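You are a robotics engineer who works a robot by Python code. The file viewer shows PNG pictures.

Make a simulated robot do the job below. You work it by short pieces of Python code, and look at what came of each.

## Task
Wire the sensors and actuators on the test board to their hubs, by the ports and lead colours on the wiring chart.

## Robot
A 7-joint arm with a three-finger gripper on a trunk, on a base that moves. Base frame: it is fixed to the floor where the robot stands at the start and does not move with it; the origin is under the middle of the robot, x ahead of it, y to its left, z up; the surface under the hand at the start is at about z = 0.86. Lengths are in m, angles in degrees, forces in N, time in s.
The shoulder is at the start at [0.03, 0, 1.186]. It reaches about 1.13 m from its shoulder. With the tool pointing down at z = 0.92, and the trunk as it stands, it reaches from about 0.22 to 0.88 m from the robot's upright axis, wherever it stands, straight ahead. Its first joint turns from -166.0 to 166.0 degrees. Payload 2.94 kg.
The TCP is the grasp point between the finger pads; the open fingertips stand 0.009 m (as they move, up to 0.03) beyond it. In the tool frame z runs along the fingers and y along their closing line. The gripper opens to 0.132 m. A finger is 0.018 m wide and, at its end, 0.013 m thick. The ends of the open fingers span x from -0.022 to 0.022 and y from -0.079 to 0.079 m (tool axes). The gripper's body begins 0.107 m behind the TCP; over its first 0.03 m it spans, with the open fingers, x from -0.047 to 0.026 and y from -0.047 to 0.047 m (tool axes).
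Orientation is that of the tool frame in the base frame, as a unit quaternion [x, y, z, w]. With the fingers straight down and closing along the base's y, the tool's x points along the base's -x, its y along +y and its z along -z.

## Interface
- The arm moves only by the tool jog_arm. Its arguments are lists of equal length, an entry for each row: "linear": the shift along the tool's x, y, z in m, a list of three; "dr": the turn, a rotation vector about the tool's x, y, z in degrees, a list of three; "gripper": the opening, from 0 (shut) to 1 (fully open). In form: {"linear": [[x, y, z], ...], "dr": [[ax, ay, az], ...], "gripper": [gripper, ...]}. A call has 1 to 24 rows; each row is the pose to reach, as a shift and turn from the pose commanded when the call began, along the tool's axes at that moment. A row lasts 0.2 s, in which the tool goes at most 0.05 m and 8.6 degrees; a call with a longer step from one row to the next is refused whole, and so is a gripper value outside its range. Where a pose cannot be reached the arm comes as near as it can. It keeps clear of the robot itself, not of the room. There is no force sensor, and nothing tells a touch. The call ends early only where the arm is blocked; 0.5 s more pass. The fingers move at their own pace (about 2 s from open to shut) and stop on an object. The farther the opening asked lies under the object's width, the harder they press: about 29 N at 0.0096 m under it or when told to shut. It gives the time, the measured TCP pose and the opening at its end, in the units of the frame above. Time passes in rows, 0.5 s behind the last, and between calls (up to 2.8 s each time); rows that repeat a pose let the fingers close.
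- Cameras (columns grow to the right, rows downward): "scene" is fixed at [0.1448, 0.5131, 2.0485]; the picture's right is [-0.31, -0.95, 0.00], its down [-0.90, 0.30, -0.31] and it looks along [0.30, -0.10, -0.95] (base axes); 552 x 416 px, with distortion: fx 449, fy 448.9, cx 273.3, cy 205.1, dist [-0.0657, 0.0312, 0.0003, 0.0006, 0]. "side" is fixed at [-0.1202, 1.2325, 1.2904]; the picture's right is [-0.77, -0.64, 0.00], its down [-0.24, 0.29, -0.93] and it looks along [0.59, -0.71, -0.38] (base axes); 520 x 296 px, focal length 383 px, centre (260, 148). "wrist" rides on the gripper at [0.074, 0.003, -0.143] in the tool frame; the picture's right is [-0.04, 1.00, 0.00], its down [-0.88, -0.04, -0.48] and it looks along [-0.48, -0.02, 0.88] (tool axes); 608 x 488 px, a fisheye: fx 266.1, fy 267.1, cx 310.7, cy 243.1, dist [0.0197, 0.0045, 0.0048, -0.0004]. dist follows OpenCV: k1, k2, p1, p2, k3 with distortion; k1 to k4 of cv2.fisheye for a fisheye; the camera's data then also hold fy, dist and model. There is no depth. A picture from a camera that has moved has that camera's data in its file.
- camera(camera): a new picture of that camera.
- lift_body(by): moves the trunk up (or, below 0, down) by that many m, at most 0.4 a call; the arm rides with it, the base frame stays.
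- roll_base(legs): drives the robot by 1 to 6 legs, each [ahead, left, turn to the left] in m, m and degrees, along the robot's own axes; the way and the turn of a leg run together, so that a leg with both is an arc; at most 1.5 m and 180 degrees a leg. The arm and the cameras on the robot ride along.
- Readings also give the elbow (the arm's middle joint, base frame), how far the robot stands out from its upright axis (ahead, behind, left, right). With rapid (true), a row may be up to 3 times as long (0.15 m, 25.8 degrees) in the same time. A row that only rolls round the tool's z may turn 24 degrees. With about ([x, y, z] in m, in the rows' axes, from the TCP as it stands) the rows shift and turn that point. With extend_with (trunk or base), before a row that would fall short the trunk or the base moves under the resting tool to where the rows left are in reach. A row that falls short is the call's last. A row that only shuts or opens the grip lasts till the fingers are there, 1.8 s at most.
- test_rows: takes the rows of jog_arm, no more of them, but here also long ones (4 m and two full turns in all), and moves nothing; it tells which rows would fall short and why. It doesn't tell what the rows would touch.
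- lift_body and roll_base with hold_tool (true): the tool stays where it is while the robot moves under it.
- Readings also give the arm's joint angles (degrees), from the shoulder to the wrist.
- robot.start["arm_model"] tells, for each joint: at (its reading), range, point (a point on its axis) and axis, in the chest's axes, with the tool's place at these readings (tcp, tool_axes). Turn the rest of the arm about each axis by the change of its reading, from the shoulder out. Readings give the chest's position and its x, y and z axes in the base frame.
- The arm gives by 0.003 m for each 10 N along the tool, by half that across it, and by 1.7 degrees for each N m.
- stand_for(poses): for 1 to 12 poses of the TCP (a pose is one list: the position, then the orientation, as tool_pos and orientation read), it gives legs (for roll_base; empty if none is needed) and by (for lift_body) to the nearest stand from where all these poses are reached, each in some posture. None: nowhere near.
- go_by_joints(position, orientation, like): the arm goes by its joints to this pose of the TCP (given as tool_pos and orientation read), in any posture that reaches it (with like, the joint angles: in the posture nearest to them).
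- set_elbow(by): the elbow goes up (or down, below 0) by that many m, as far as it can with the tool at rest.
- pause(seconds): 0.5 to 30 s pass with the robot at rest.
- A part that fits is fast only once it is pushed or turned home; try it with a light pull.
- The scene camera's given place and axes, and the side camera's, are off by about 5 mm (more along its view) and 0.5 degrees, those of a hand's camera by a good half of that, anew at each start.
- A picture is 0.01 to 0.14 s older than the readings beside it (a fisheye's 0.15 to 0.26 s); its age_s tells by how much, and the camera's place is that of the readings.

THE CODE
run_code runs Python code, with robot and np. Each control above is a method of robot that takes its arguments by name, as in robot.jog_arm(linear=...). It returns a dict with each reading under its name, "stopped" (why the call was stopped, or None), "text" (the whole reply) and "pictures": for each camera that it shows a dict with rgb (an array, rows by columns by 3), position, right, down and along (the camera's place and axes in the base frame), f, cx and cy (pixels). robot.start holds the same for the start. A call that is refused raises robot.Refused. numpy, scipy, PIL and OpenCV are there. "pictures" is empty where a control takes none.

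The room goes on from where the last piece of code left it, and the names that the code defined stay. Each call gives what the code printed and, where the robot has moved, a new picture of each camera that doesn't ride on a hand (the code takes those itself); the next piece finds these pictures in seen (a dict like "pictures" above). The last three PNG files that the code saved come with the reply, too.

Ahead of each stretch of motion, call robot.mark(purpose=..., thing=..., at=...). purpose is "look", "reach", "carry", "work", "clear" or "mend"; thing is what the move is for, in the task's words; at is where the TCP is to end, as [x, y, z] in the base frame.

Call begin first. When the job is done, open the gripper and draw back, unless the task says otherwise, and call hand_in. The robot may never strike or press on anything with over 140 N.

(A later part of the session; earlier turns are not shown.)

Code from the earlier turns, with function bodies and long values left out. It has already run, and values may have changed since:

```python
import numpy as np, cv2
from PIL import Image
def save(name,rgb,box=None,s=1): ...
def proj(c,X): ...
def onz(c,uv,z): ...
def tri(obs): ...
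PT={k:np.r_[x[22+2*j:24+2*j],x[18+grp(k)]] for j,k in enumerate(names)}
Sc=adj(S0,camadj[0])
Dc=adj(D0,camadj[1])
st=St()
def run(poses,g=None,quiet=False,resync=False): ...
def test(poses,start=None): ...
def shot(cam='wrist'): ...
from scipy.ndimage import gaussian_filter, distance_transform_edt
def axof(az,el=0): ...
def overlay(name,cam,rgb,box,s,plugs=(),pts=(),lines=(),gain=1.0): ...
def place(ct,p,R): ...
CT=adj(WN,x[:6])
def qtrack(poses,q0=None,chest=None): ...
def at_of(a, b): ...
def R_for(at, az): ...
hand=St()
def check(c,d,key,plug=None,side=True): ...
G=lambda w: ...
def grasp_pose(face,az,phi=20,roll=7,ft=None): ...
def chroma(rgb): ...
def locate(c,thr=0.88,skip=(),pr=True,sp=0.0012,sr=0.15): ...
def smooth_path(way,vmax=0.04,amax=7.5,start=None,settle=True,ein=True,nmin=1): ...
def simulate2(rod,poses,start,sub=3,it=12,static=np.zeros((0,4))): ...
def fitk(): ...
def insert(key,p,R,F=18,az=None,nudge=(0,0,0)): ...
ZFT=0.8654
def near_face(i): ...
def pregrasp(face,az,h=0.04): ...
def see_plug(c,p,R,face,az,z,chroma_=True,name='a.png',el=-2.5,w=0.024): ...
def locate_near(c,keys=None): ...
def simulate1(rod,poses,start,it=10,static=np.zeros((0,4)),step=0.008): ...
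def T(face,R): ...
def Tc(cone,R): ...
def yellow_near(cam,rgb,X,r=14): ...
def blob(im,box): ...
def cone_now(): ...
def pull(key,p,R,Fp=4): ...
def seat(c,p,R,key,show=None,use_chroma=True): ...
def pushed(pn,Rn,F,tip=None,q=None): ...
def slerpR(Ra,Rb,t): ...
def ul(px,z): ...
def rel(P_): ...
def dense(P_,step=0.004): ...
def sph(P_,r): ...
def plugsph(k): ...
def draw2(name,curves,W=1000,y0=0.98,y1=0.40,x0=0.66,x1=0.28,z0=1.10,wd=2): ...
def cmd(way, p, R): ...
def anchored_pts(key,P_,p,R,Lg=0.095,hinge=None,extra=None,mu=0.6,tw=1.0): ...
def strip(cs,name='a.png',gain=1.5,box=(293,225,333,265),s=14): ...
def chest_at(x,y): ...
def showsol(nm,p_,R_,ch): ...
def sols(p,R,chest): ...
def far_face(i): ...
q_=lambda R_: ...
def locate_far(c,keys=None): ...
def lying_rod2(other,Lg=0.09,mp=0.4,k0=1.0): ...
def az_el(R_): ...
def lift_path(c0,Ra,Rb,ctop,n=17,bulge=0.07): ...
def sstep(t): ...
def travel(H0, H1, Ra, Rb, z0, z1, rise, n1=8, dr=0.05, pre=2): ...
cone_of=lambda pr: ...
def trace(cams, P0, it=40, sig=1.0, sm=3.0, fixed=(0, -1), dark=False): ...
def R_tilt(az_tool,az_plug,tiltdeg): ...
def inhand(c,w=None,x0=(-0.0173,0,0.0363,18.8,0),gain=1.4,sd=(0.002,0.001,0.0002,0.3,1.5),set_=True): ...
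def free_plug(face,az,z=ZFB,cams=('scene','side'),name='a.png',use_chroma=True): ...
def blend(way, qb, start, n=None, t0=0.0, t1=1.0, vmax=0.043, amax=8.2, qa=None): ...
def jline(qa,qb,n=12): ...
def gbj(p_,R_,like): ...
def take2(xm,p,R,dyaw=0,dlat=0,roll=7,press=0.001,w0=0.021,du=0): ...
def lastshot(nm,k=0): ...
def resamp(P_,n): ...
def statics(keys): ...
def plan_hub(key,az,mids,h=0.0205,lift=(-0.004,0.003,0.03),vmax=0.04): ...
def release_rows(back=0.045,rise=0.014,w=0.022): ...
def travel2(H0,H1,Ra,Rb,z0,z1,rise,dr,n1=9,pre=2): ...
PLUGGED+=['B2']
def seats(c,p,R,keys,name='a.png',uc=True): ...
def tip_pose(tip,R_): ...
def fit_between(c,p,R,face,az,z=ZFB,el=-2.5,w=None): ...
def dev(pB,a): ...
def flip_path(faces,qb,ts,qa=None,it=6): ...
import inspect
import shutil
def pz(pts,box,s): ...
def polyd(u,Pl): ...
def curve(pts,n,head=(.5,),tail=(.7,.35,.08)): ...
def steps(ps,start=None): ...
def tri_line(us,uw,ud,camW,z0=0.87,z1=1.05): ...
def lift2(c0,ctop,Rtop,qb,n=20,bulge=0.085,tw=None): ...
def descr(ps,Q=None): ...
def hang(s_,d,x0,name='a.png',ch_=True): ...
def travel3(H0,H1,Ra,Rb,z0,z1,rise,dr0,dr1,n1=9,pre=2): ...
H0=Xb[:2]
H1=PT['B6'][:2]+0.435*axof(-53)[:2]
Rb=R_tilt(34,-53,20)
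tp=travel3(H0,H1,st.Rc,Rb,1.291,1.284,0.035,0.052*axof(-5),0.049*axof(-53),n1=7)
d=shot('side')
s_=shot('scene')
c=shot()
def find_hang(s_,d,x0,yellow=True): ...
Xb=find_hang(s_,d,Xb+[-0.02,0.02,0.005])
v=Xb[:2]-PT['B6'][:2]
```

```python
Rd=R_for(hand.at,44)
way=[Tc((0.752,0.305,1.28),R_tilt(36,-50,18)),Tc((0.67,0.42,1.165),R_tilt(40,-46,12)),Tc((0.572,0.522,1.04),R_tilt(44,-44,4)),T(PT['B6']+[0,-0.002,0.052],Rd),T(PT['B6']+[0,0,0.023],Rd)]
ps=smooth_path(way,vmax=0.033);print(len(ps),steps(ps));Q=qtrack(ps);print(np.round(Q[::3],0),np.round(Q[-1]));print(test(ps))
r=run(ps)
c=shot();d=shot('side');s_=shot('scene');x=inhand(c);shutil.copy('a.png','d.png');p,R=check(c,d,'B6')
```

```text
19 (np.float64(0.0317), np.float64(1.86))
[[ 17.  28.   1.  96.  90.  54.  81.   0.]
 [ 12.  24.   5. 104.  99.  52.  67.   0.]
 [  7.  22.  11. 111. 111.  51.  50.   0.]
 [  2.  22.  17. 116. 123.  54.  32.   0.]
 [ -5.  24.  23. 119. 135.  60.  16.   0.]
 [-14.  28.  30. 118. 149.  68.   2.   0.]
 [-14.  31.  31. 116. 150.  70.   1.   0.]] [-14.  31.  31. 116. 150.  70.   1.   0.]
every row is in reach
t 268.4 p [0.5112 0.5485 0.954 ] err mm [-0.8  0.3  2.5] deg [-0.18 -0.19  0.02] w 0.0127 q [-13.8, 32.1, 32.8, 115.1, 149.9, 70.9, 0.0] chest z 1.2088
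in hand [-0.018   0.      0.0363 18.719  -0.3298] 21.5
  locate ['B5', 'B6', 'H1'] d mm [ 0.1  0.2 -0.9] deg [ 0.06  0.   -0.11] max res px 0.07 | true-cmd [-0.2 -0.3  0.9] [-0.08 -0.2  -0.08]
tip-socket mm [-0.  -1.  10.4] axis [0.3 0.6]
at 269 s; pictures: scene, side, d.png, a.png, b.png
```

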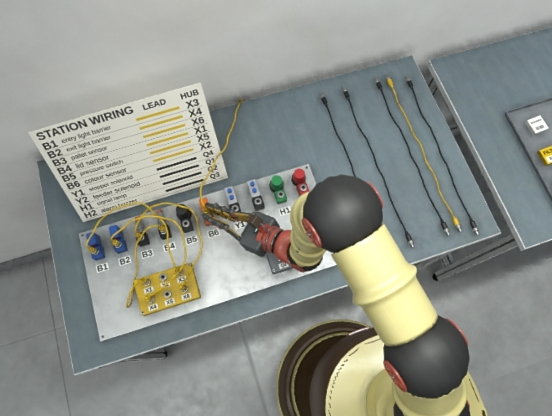

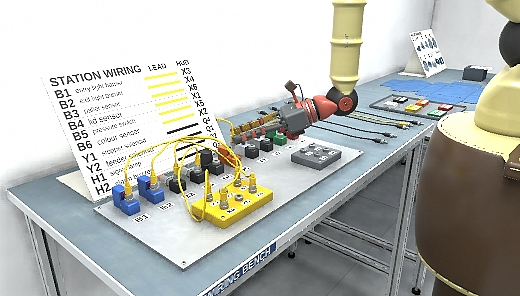

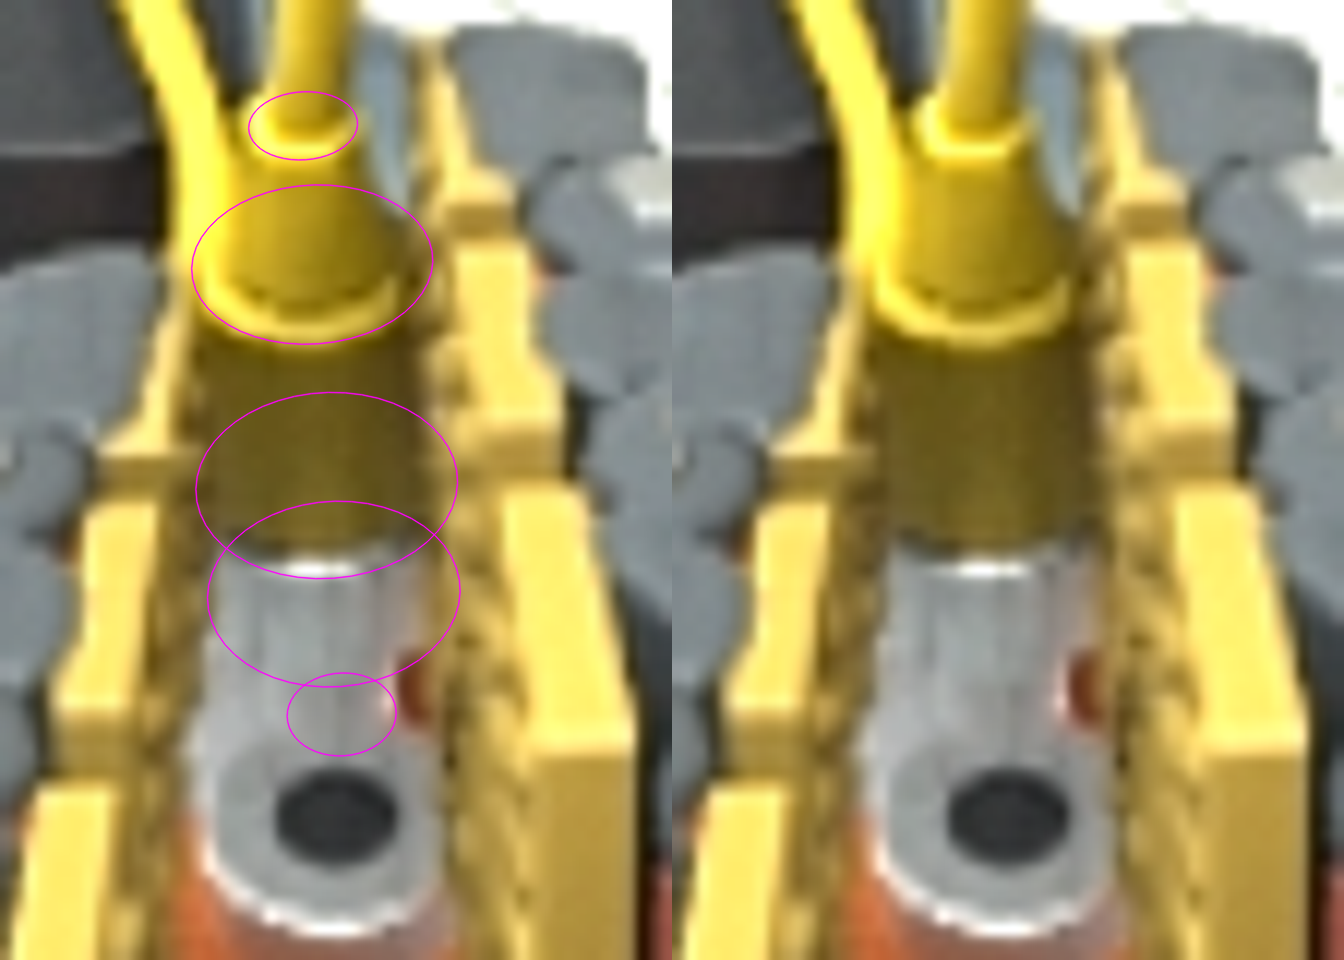

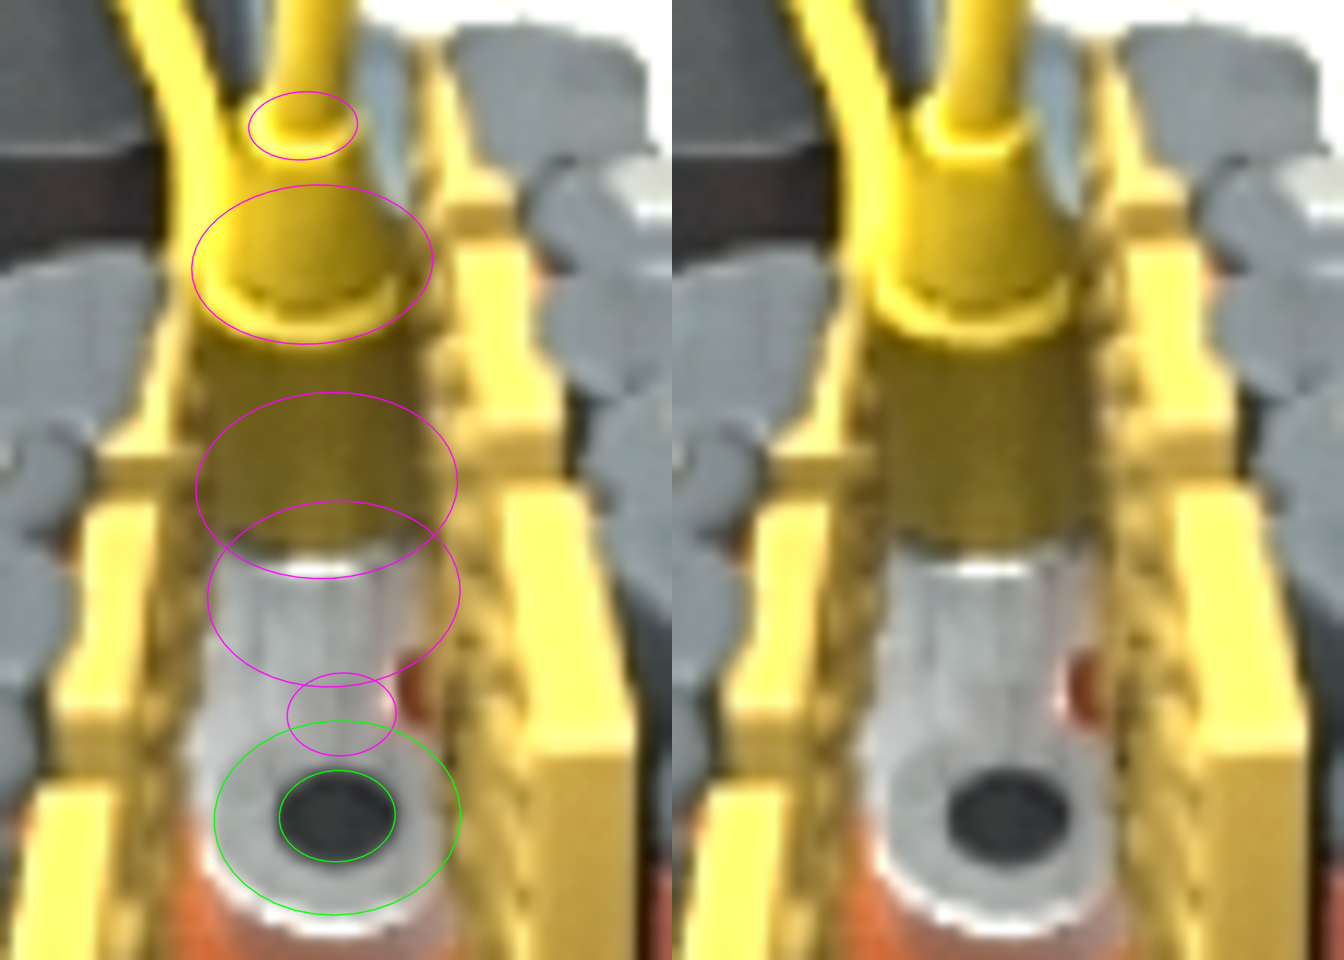

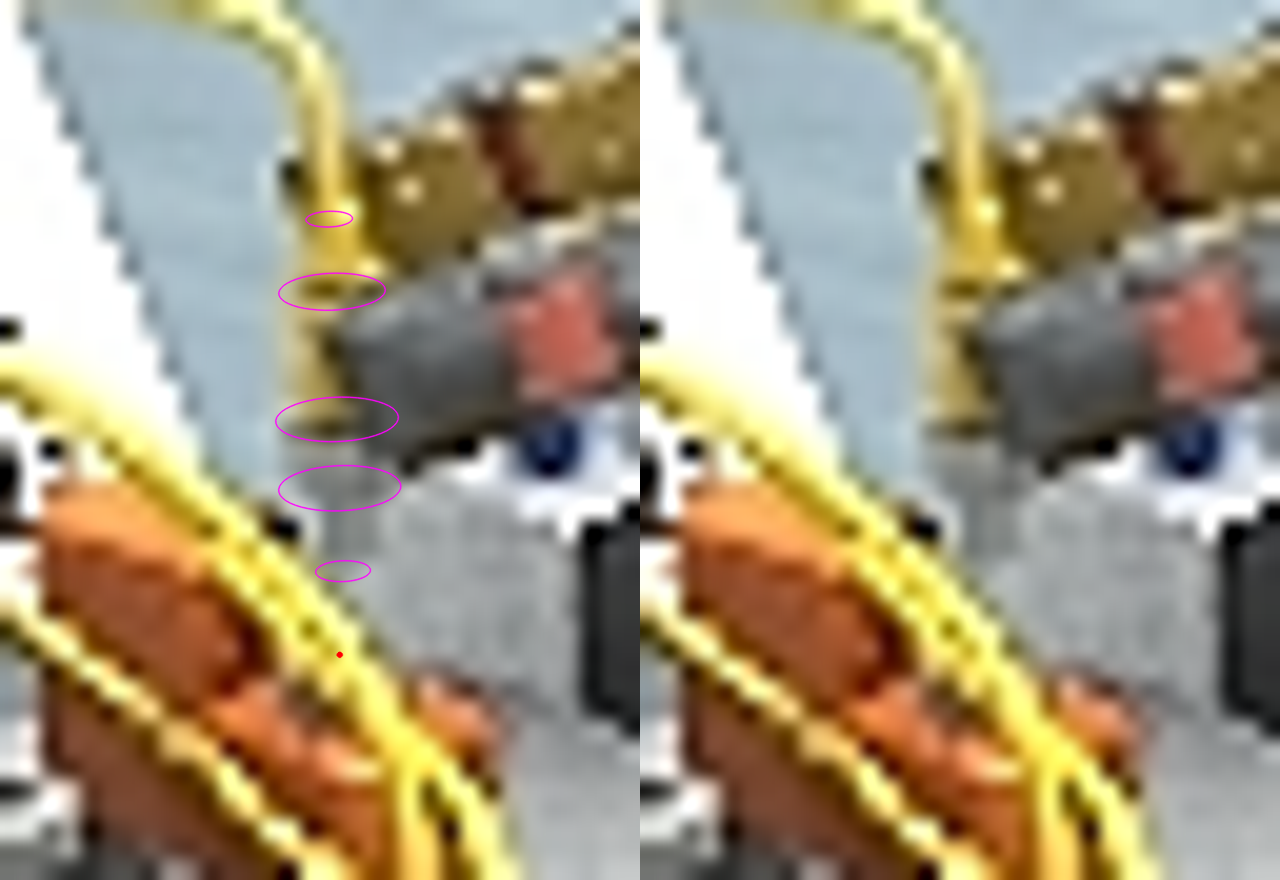

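```python
hand.ft=np.array([-0.0179,-0.00055,0.0363]);hand.at=at_of(18.9,0.4)
r=insert('B6',p,R,F=13,az=44)
cA=shot();d=shot('side');p,R=check(cA,d,'B6',side=False);save('c.png',cA['rgb'],None,1.5)
```

```text
t 270.9 p [0.5109 0.5479 0.9297] err mm [ 0.7  0.1 10.3] deg [ 0.96 -1.21  0.36] w 0.0127 q [-13.3, 35.7, 34.0, 112.1, 149.1, 72.9, -1.2] chest z 1.2096
tilt change [-2.  -0.7]
  locate ['B5', 'H1', 'X5', 'Y2'] d mm [ 0.4  0.3 -0.7] deg [ 0.11  0.01 -0.01] max res px 0.21 | true-cmd [ 1.2 -0.6  8.8] [ 0.99 -1.24  0.41]
tip-socket mm [ -0.8  -0.7 -13.4] axis [ 0.1 -0.3]
at 271 s; pictures: scene, side, a.png, c.png
```

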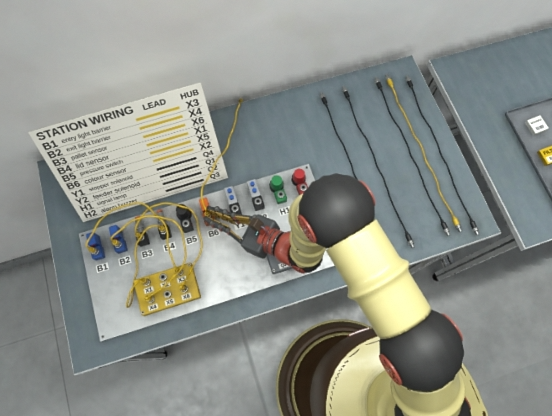

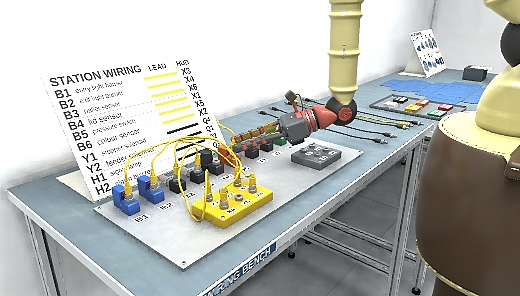

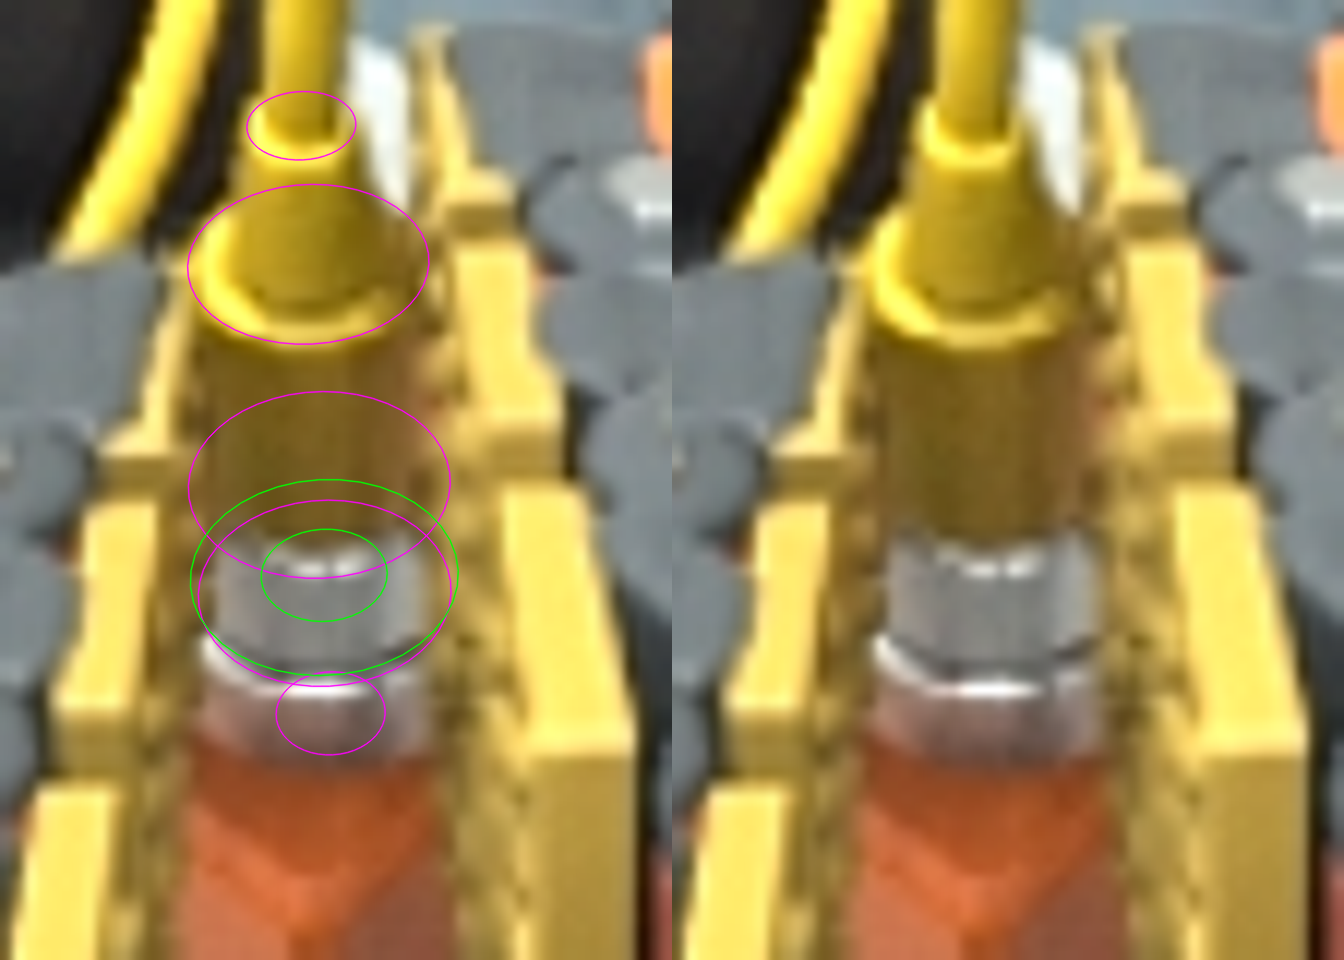

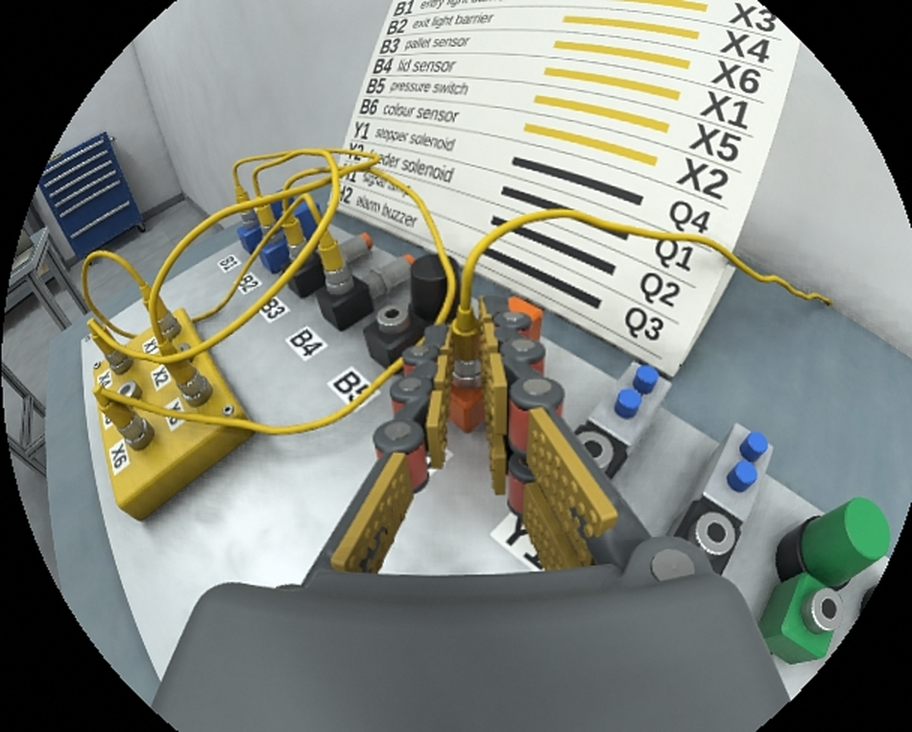

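```python
r=pull('B6',p,R,Fp=4)
c=shot();p,R=locate(c);strip([cA,c]);print((p+R@hand.ft-PT['B6'])*1e3)
cB6=c;camB6=place(CT,p,R)
th=np.linspace(0,6.29,40)
def circ(x,y,z,r_):return np.c_[x+r_*np.cos(th),y+r_*np.sin(th),z+0*th]
yb=PT['B5'][1]
overlay('b.png',camB6,c['rgb'],(225,150,335,260),9,lines=[circ(.566,yb,.920,.013),circ(.566,yb,.89,.015)],gain=1.8)
s_=shot('scene');save('c.png',s_['rgb'],(160,80,300,240),7)
```

```text
t 271.8 p [0.511  0.548  0.9298] err mm [-1.5 -0.6 -0.1] deg [-0.3  0.4  0.2] w 0.0127 q [-13.4, 35.2, 34.2, 112.6, 149.3, 73.0, -1.4] chest z 1.2099
tilt change [0.6 0.5]
  locate ['B5', 'H1', 'X5', 'Y2'] d mm [ 0.7 -0.2 -1.2] deg [-0.05 -0.06 -0.01] max res px 0.13 | true-cmd [-1.  -1.2 -1.5] [-0.37  0.32  0.25]
[-0.6575 -0.7619 -0.3646]
at 272 s; pictures: scene, side, a.png, b.png, c.png
```

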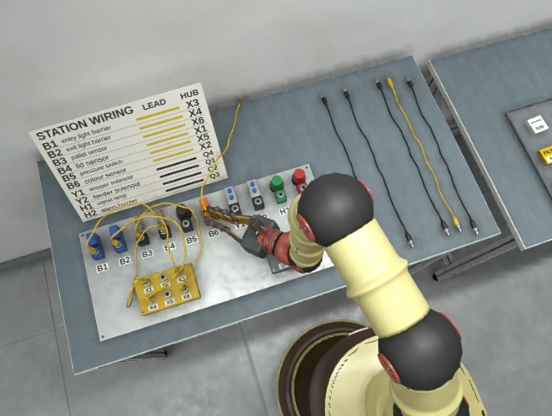

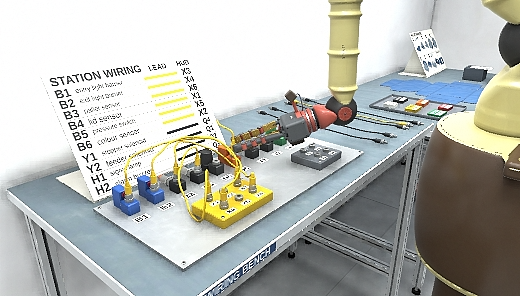

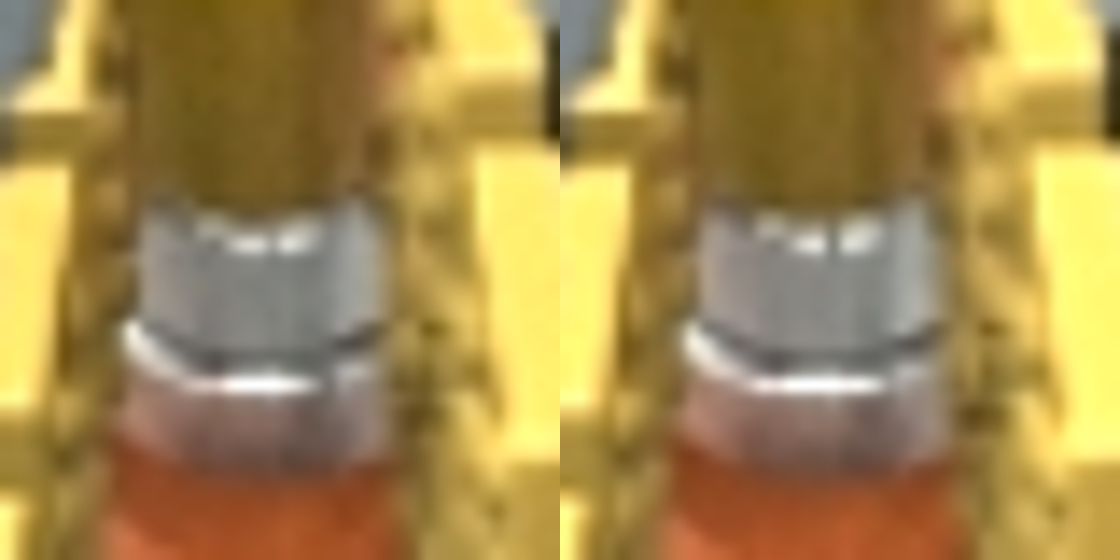

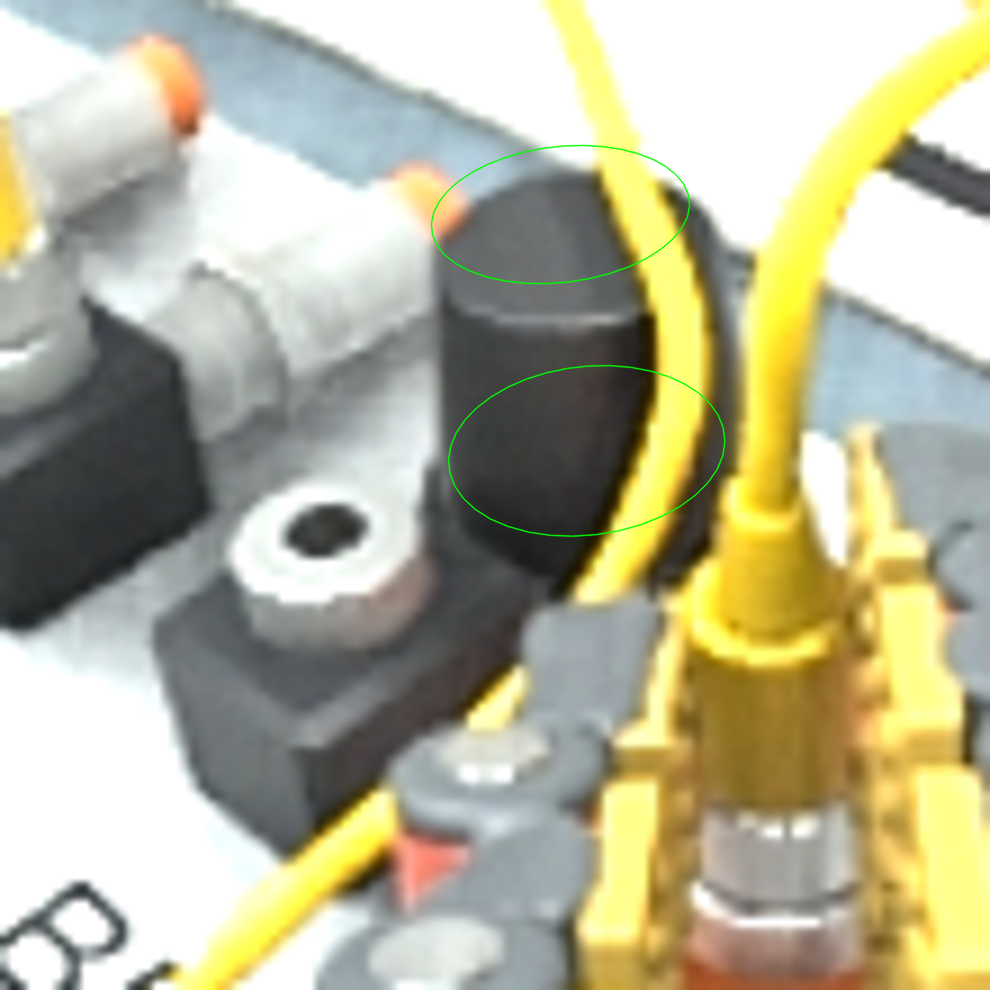

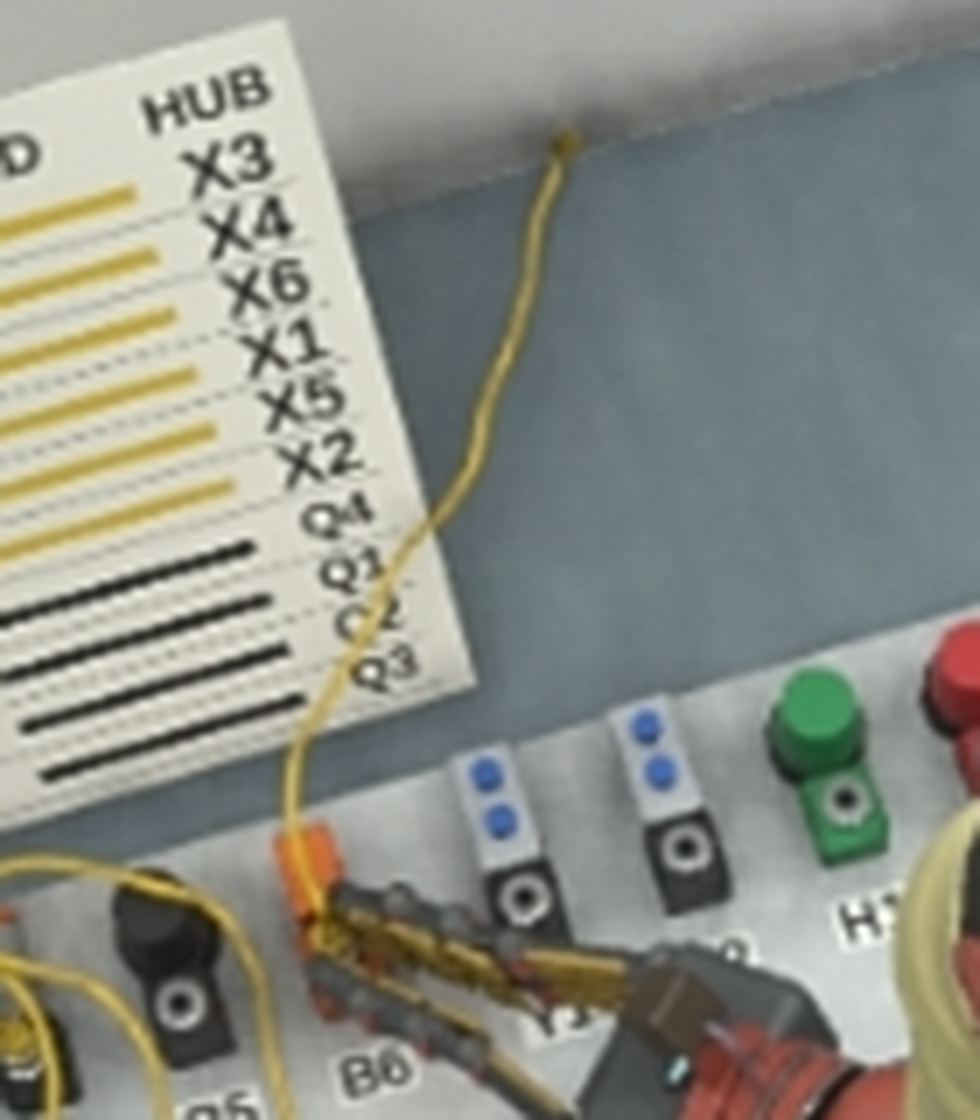

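```python
PLUGGED.append('B6')
pre_,gs,w1=release_rows(0.04,0.02,0.021)
f8,a8=near_face(8);pg,Rg=pregrasp(f8,a8+4)
Rm=slerpR(w1[1],Rg,0.45)
way=[w1,T(np.array([0.44,0.28,1.0]),Rm),(pg,Rg)]
ps=smooth_path(way,start=st.neutral,vmax=0.046,amax=8)
allp=pre_+ps;print(len(allp),steps(allp));descr(allp);print(test(allp))
```

```text
20 (np.float64(0.0449), np.float64(7.62))
[0.531 0.568 0.933] plug az   19 tilt   1 | fingers az   44 pitch  19 [-14.  36.  34. 112. 150.  73.  -1.   0.]
[0.532 0.568 0.935] plug az   -4 tilt   0 | fingers az   44 pitch  19 [-14.  36.  34. 112. 150.  73.  -1.   0.]
[0.517 0.553 0.947] plug az   -7 tilt   0 | fingers az   44 pitch  19 [-12.  33.  35. 115. 148.  74.  -2.   0.]
[0.501 0.517 0.963] plug az   24 tilt   4 | fingers az   43 pitch  23 [ -8.  28.  34. 121. 145.  70.  -1.   0.]
[0.495 0.475 0.975] plug az   24 tilt  11 | fingers az   41 pitch  30 [ -3.  23.  31. 126. 142.  60.   3.   0.]
[0.488 0.433 0.987] plug az   23 tilt  18 | fingers az   39 pitch  36 [  1.  18.  26. 130. 137.  49.  10.   0.]
[0.482 0.39  0.999] plug az   22 tilt  25 | fingers az   38 pitch  43 [  5.  15.  21. 133. 129.  39.  19.   0.]
[0.474 0.347 1.011] plug az   20 tilt  32 | fingers az   36 pitch  50 [  8.  14.  14. 135. 115.  30.  33.   0.]
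[0.467 0.304 1.023] plug az   19 tilt  39 | fingers az   35 pitch  57 [ 12.  15.   4. 138.  93.  23.  56.   0.]
[0.455 0.261 1.018] plug az   17 tilt  46 | fingers az   33 pitch  64 [ 15.  18.  -3. 139.  70.  21.  78.   0.]
[0.441 0.218 1.003] plug az   16 tilt  52 | fingers az   32 pitch  70 [ 18.  21.  -5. 138.  51.  20.  95.   0.]
[0.426 0.176 0.988] plug az   14 tilt  58 | fingers az   31 pitch  76 [ 21.  24.  -7. 136.  33.  21. 112.   0.]
[0.411 0.133 0.973] plug az   13 tilt  63 | fingers az   31 pitch  82 [ 24.  26.  -7. 134.  17.  23. 126.   0.]
[0.396 0.09  0.959] plug az   11 tilt  69 | fingers az   37 pitch  88 [ 26.  29.  -8. 131.   4.  26. 138.   0.]
[0.381 0.047 0.944] plug az    9 tilt  75 | fingers az -158 pitch  86 [ 29.  33.  -8. 127.  -6.  30. 147.   0.]
[0.365 0.004 0.93 ] plug az    7 tilt  81 | fingers az -157 pitch  80 [ 31.  37.  -8. 123. -14.  35. 154.   0.]
[ 0.349 -0.039  0.917] plug az    5 tilt  86 | fingers az -157 pitch  74 [ 33.  41.  -8. 119. -21.  39. 160.   0.]
[ 0.34  -0.064  0.909] plug az    4 tilt  90 | fingers az -158 pitch  70 [ 34.  43.  -8. 116. -25.  42. 163.   0.]
[ 0.337 -0.073  0.906] plug az    3 tilt  91 | fingers az -158 pitch  69 [ 35.  44.  -8. 115. -26.  44. 164.   0.]
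[ 0.336 -0.074  0.906] plug az    3 tilt  91 | fingers az -158 pitch  69 [ 35.  44.  -8. 115. -26.  44. 164.   0.]
every row is in reach
at 272 s; pictures: scene, side
```

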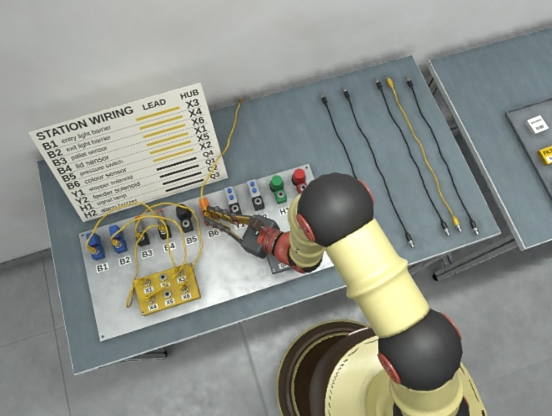

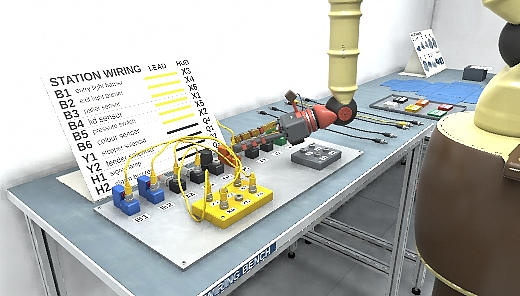

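```python
robot.mark(purpose='clear',thing='plug in B6',at=w1[0].tolist())
r=run(pre_,g=gs)
robot.mark(purpose='reach',thing='yellow lead for B5',at=grasp_pose(f8,a8)[0].tolist())
r=run(ps,g=G(0.021))
c=shot();p,R=locate_near(c);xm=see_plug(c,p,R,f8,a8,ZFT,w=0.021)
s_=shot('scene');d=shot('side');save('c.png',s_['rgb'],(160,80,300,240),7);save('b.png',d['rgb'],(170,90,300,190),9)
```

```text
t 272.7 p [0.5128 0.547  0.9287] err mm [ 1.1 -1.3  2. ] deg [0.07 0.03 0.32] w 0.0204 q [-13.3, 35.2, 34.2, 112.5, 149.1, 72.8, -1.3] chest z 1.2103
t 277.3 p [ 0.3272 -0.0719  0.936 ] err mm [-0.6 -0.9  1.8] deg [-0.05 -0.16  0.02] w 0.0204 q [34.6, 41.2, -3.7, 113.5, -25.7, 43.4, 164.0] chest z 1.2109
  near: n 3 d mm [ 0.9 -1.2 -0.4] [ 0.03 -0.02  0.05] res [-0.2 -0.2  0.3  1.   0.2 -1.1] true-cmd [ 1.8 -2.1  0.8]
plug [ 0.2977 -0.0774  0.8654 -0.0942 -2.5   ] rms 6.8 moved [-0.3  0.2  0. ]
at 277 s; pictures: scene, side, a.png, c.png, b.png
```

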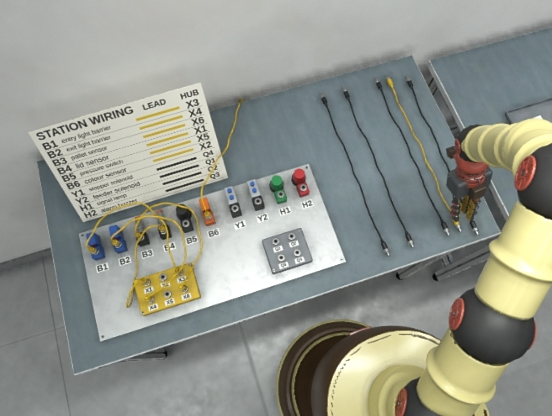

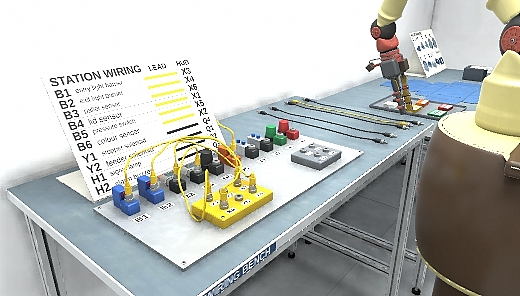

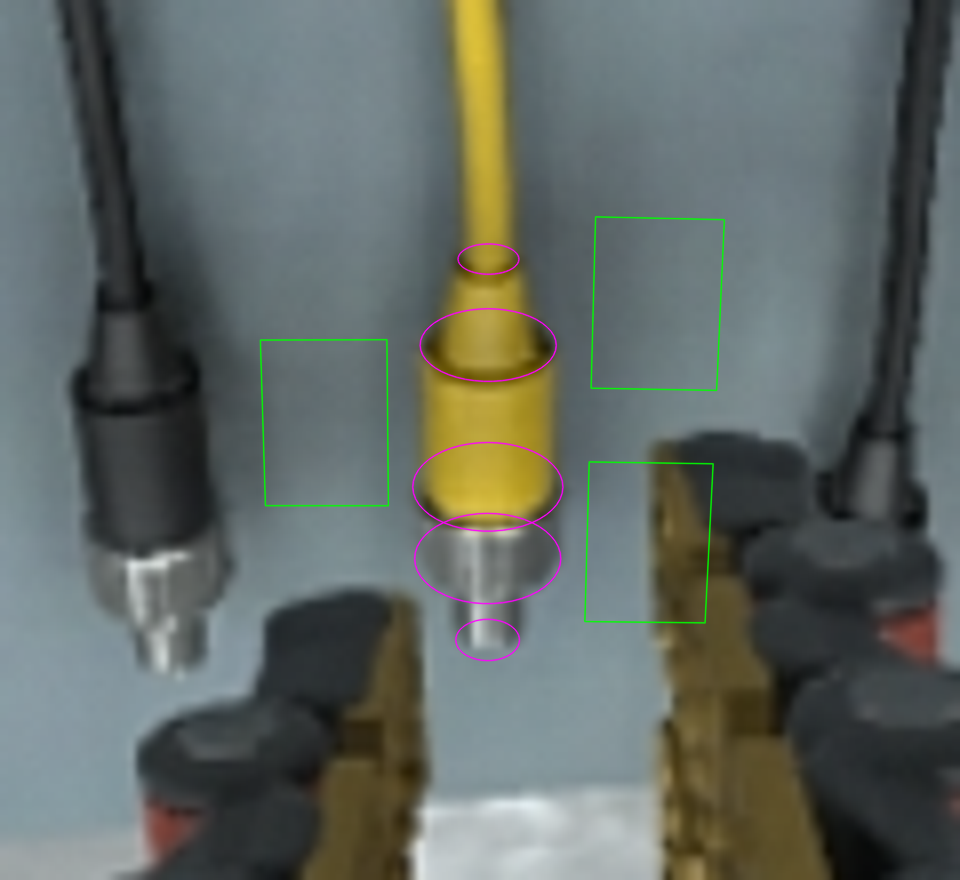

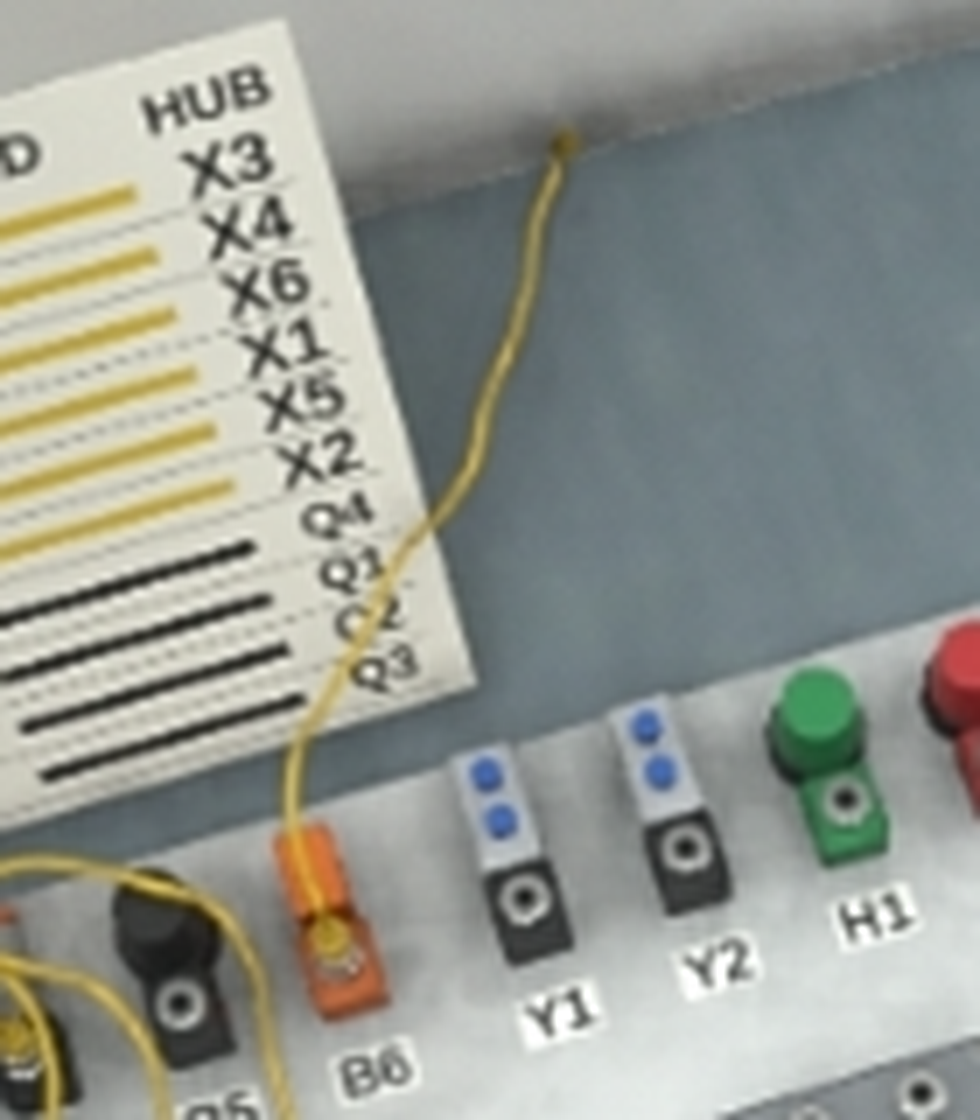

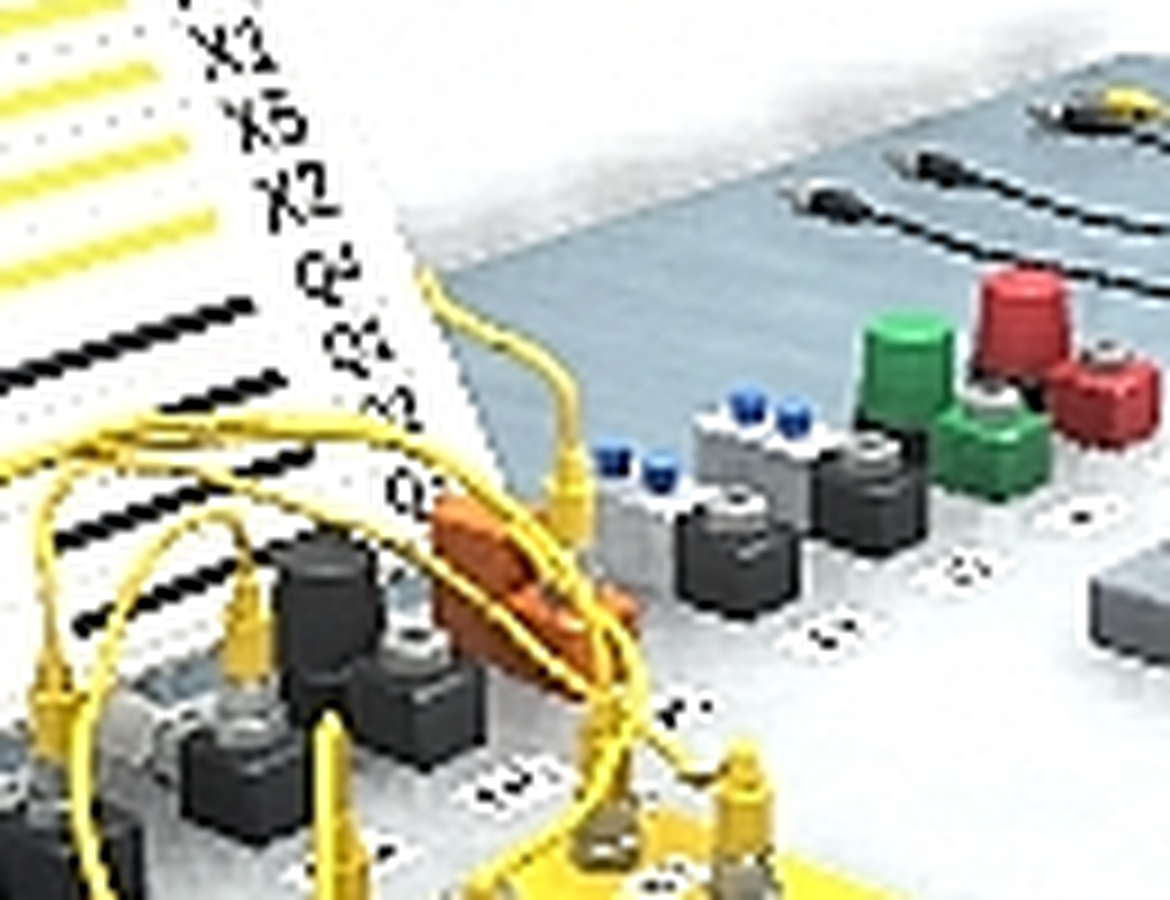

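```python
cPre=c
E=np.array([[.867,y,.857] for y in np.linspace(.1,.45,20)])
a=overlay(None,Sc,s_['rgb'],(220,85,260,130),16,lines=[E],gain=1.5);b=overlay(None,camB6,cB6['rgb'],(500,165,570,215),14.4,lines=[E],gain=1.2)
Image.fromarray(np.hstack([a,b])).save('a.png')
print(onz(Sc,np.array([240.7,100.4]),.86))
us=pz([(330,938),(305,880),(292,800),(305,730),(370,620),(430,525),(470,470),(495,385),(522,315),(540,220),(565,145)],(160,80,300,240),7)
uw=pz([(466,312),(468,275),(485,243),(520,222),(565,214),(610,226),(660,234),(715,243),(745,268),(775,280),(800,295),(828,300)],(0,0,608,488),1.5)
C6=tri_line(us,uw,None,camB6,z0=0.84);print(np.linalg.norm(np.diff(C6,axis=0),axis=1).sum())
```

```text
[[0.8686 0.3773 0.86  ]]
[0.526 0.567 0.936] 6.3
[0.543 0.569 0.959] 0.4
[0.572 0.565 0.965] 0.2
[0.598 0.553 0.962] 0.4
[0.638 0.519 0.952] 0.2
[0.675 0.486 0.94 ] 0.1
[0.699 0.464 0.927] 0.3
[0.742 0.443 0.908] 0.1
[0.778 0.422 0.891] 0.1
[0.83  0.401 0.873] 0.0
[0.869 0.378 0.861] 1.1
0.4285661931442607
at 277 s; pictures: a.png
```

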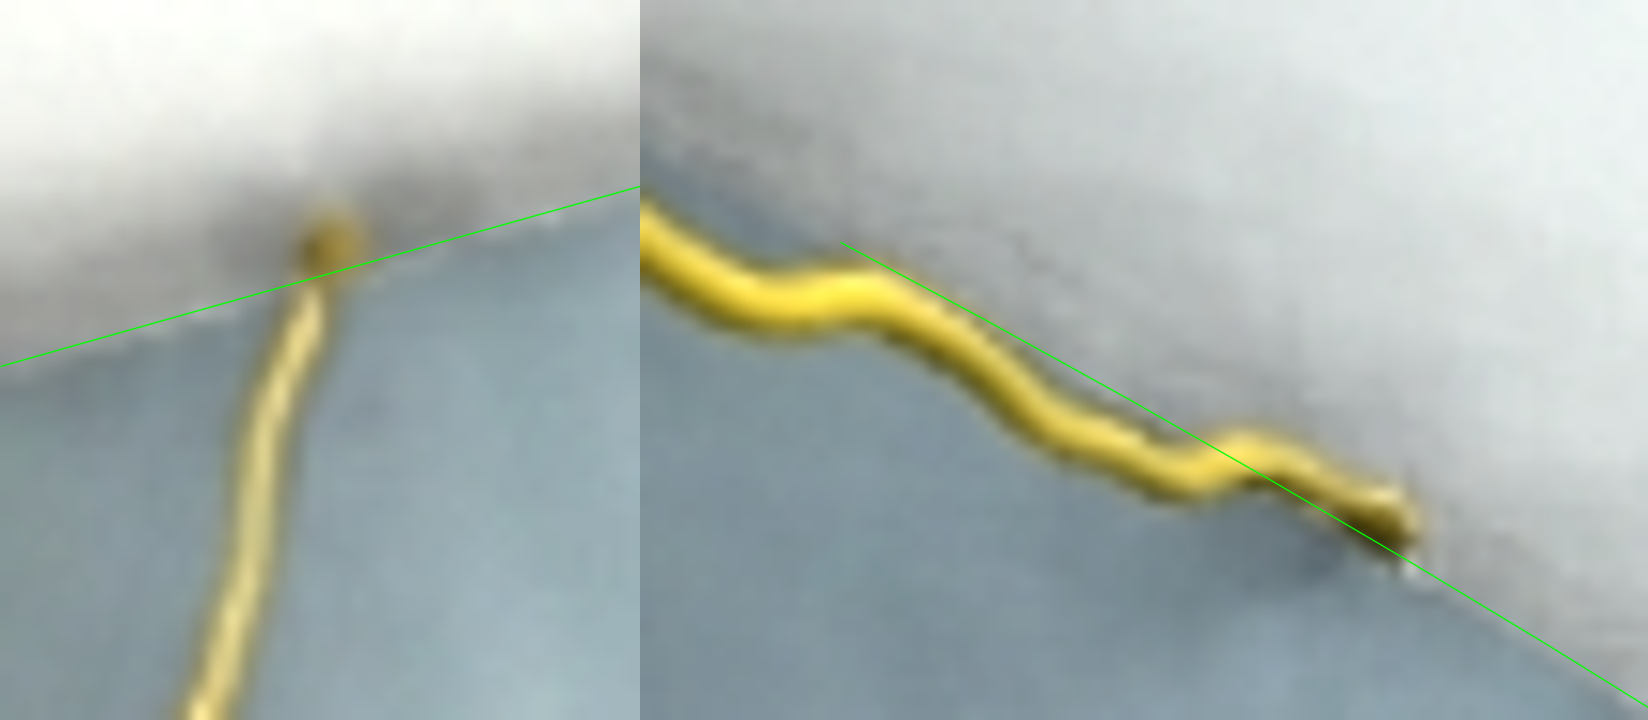

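```python
c=take2(xm,p,R,dyaw=1,dlat=-0.0003,w0=0.021)
```

```text
t 279.3 p [ 0.3262 -0.0727  0.8942] err mm [ 1.8 -0.7  2.5] deg [0.09 0.03 0.1 ] w 0.0127 q [34.9, 45.3, -1.8, 111.1, -26.5, 41.2, 167.8] chest z 1.2109
tilt [ 0.1 -0.1]
in hand [-0.0181  0.0005  0.0365 20.1174 -1.895 ] 17.1
at 279 s; pictures: scene, side, a.png
```

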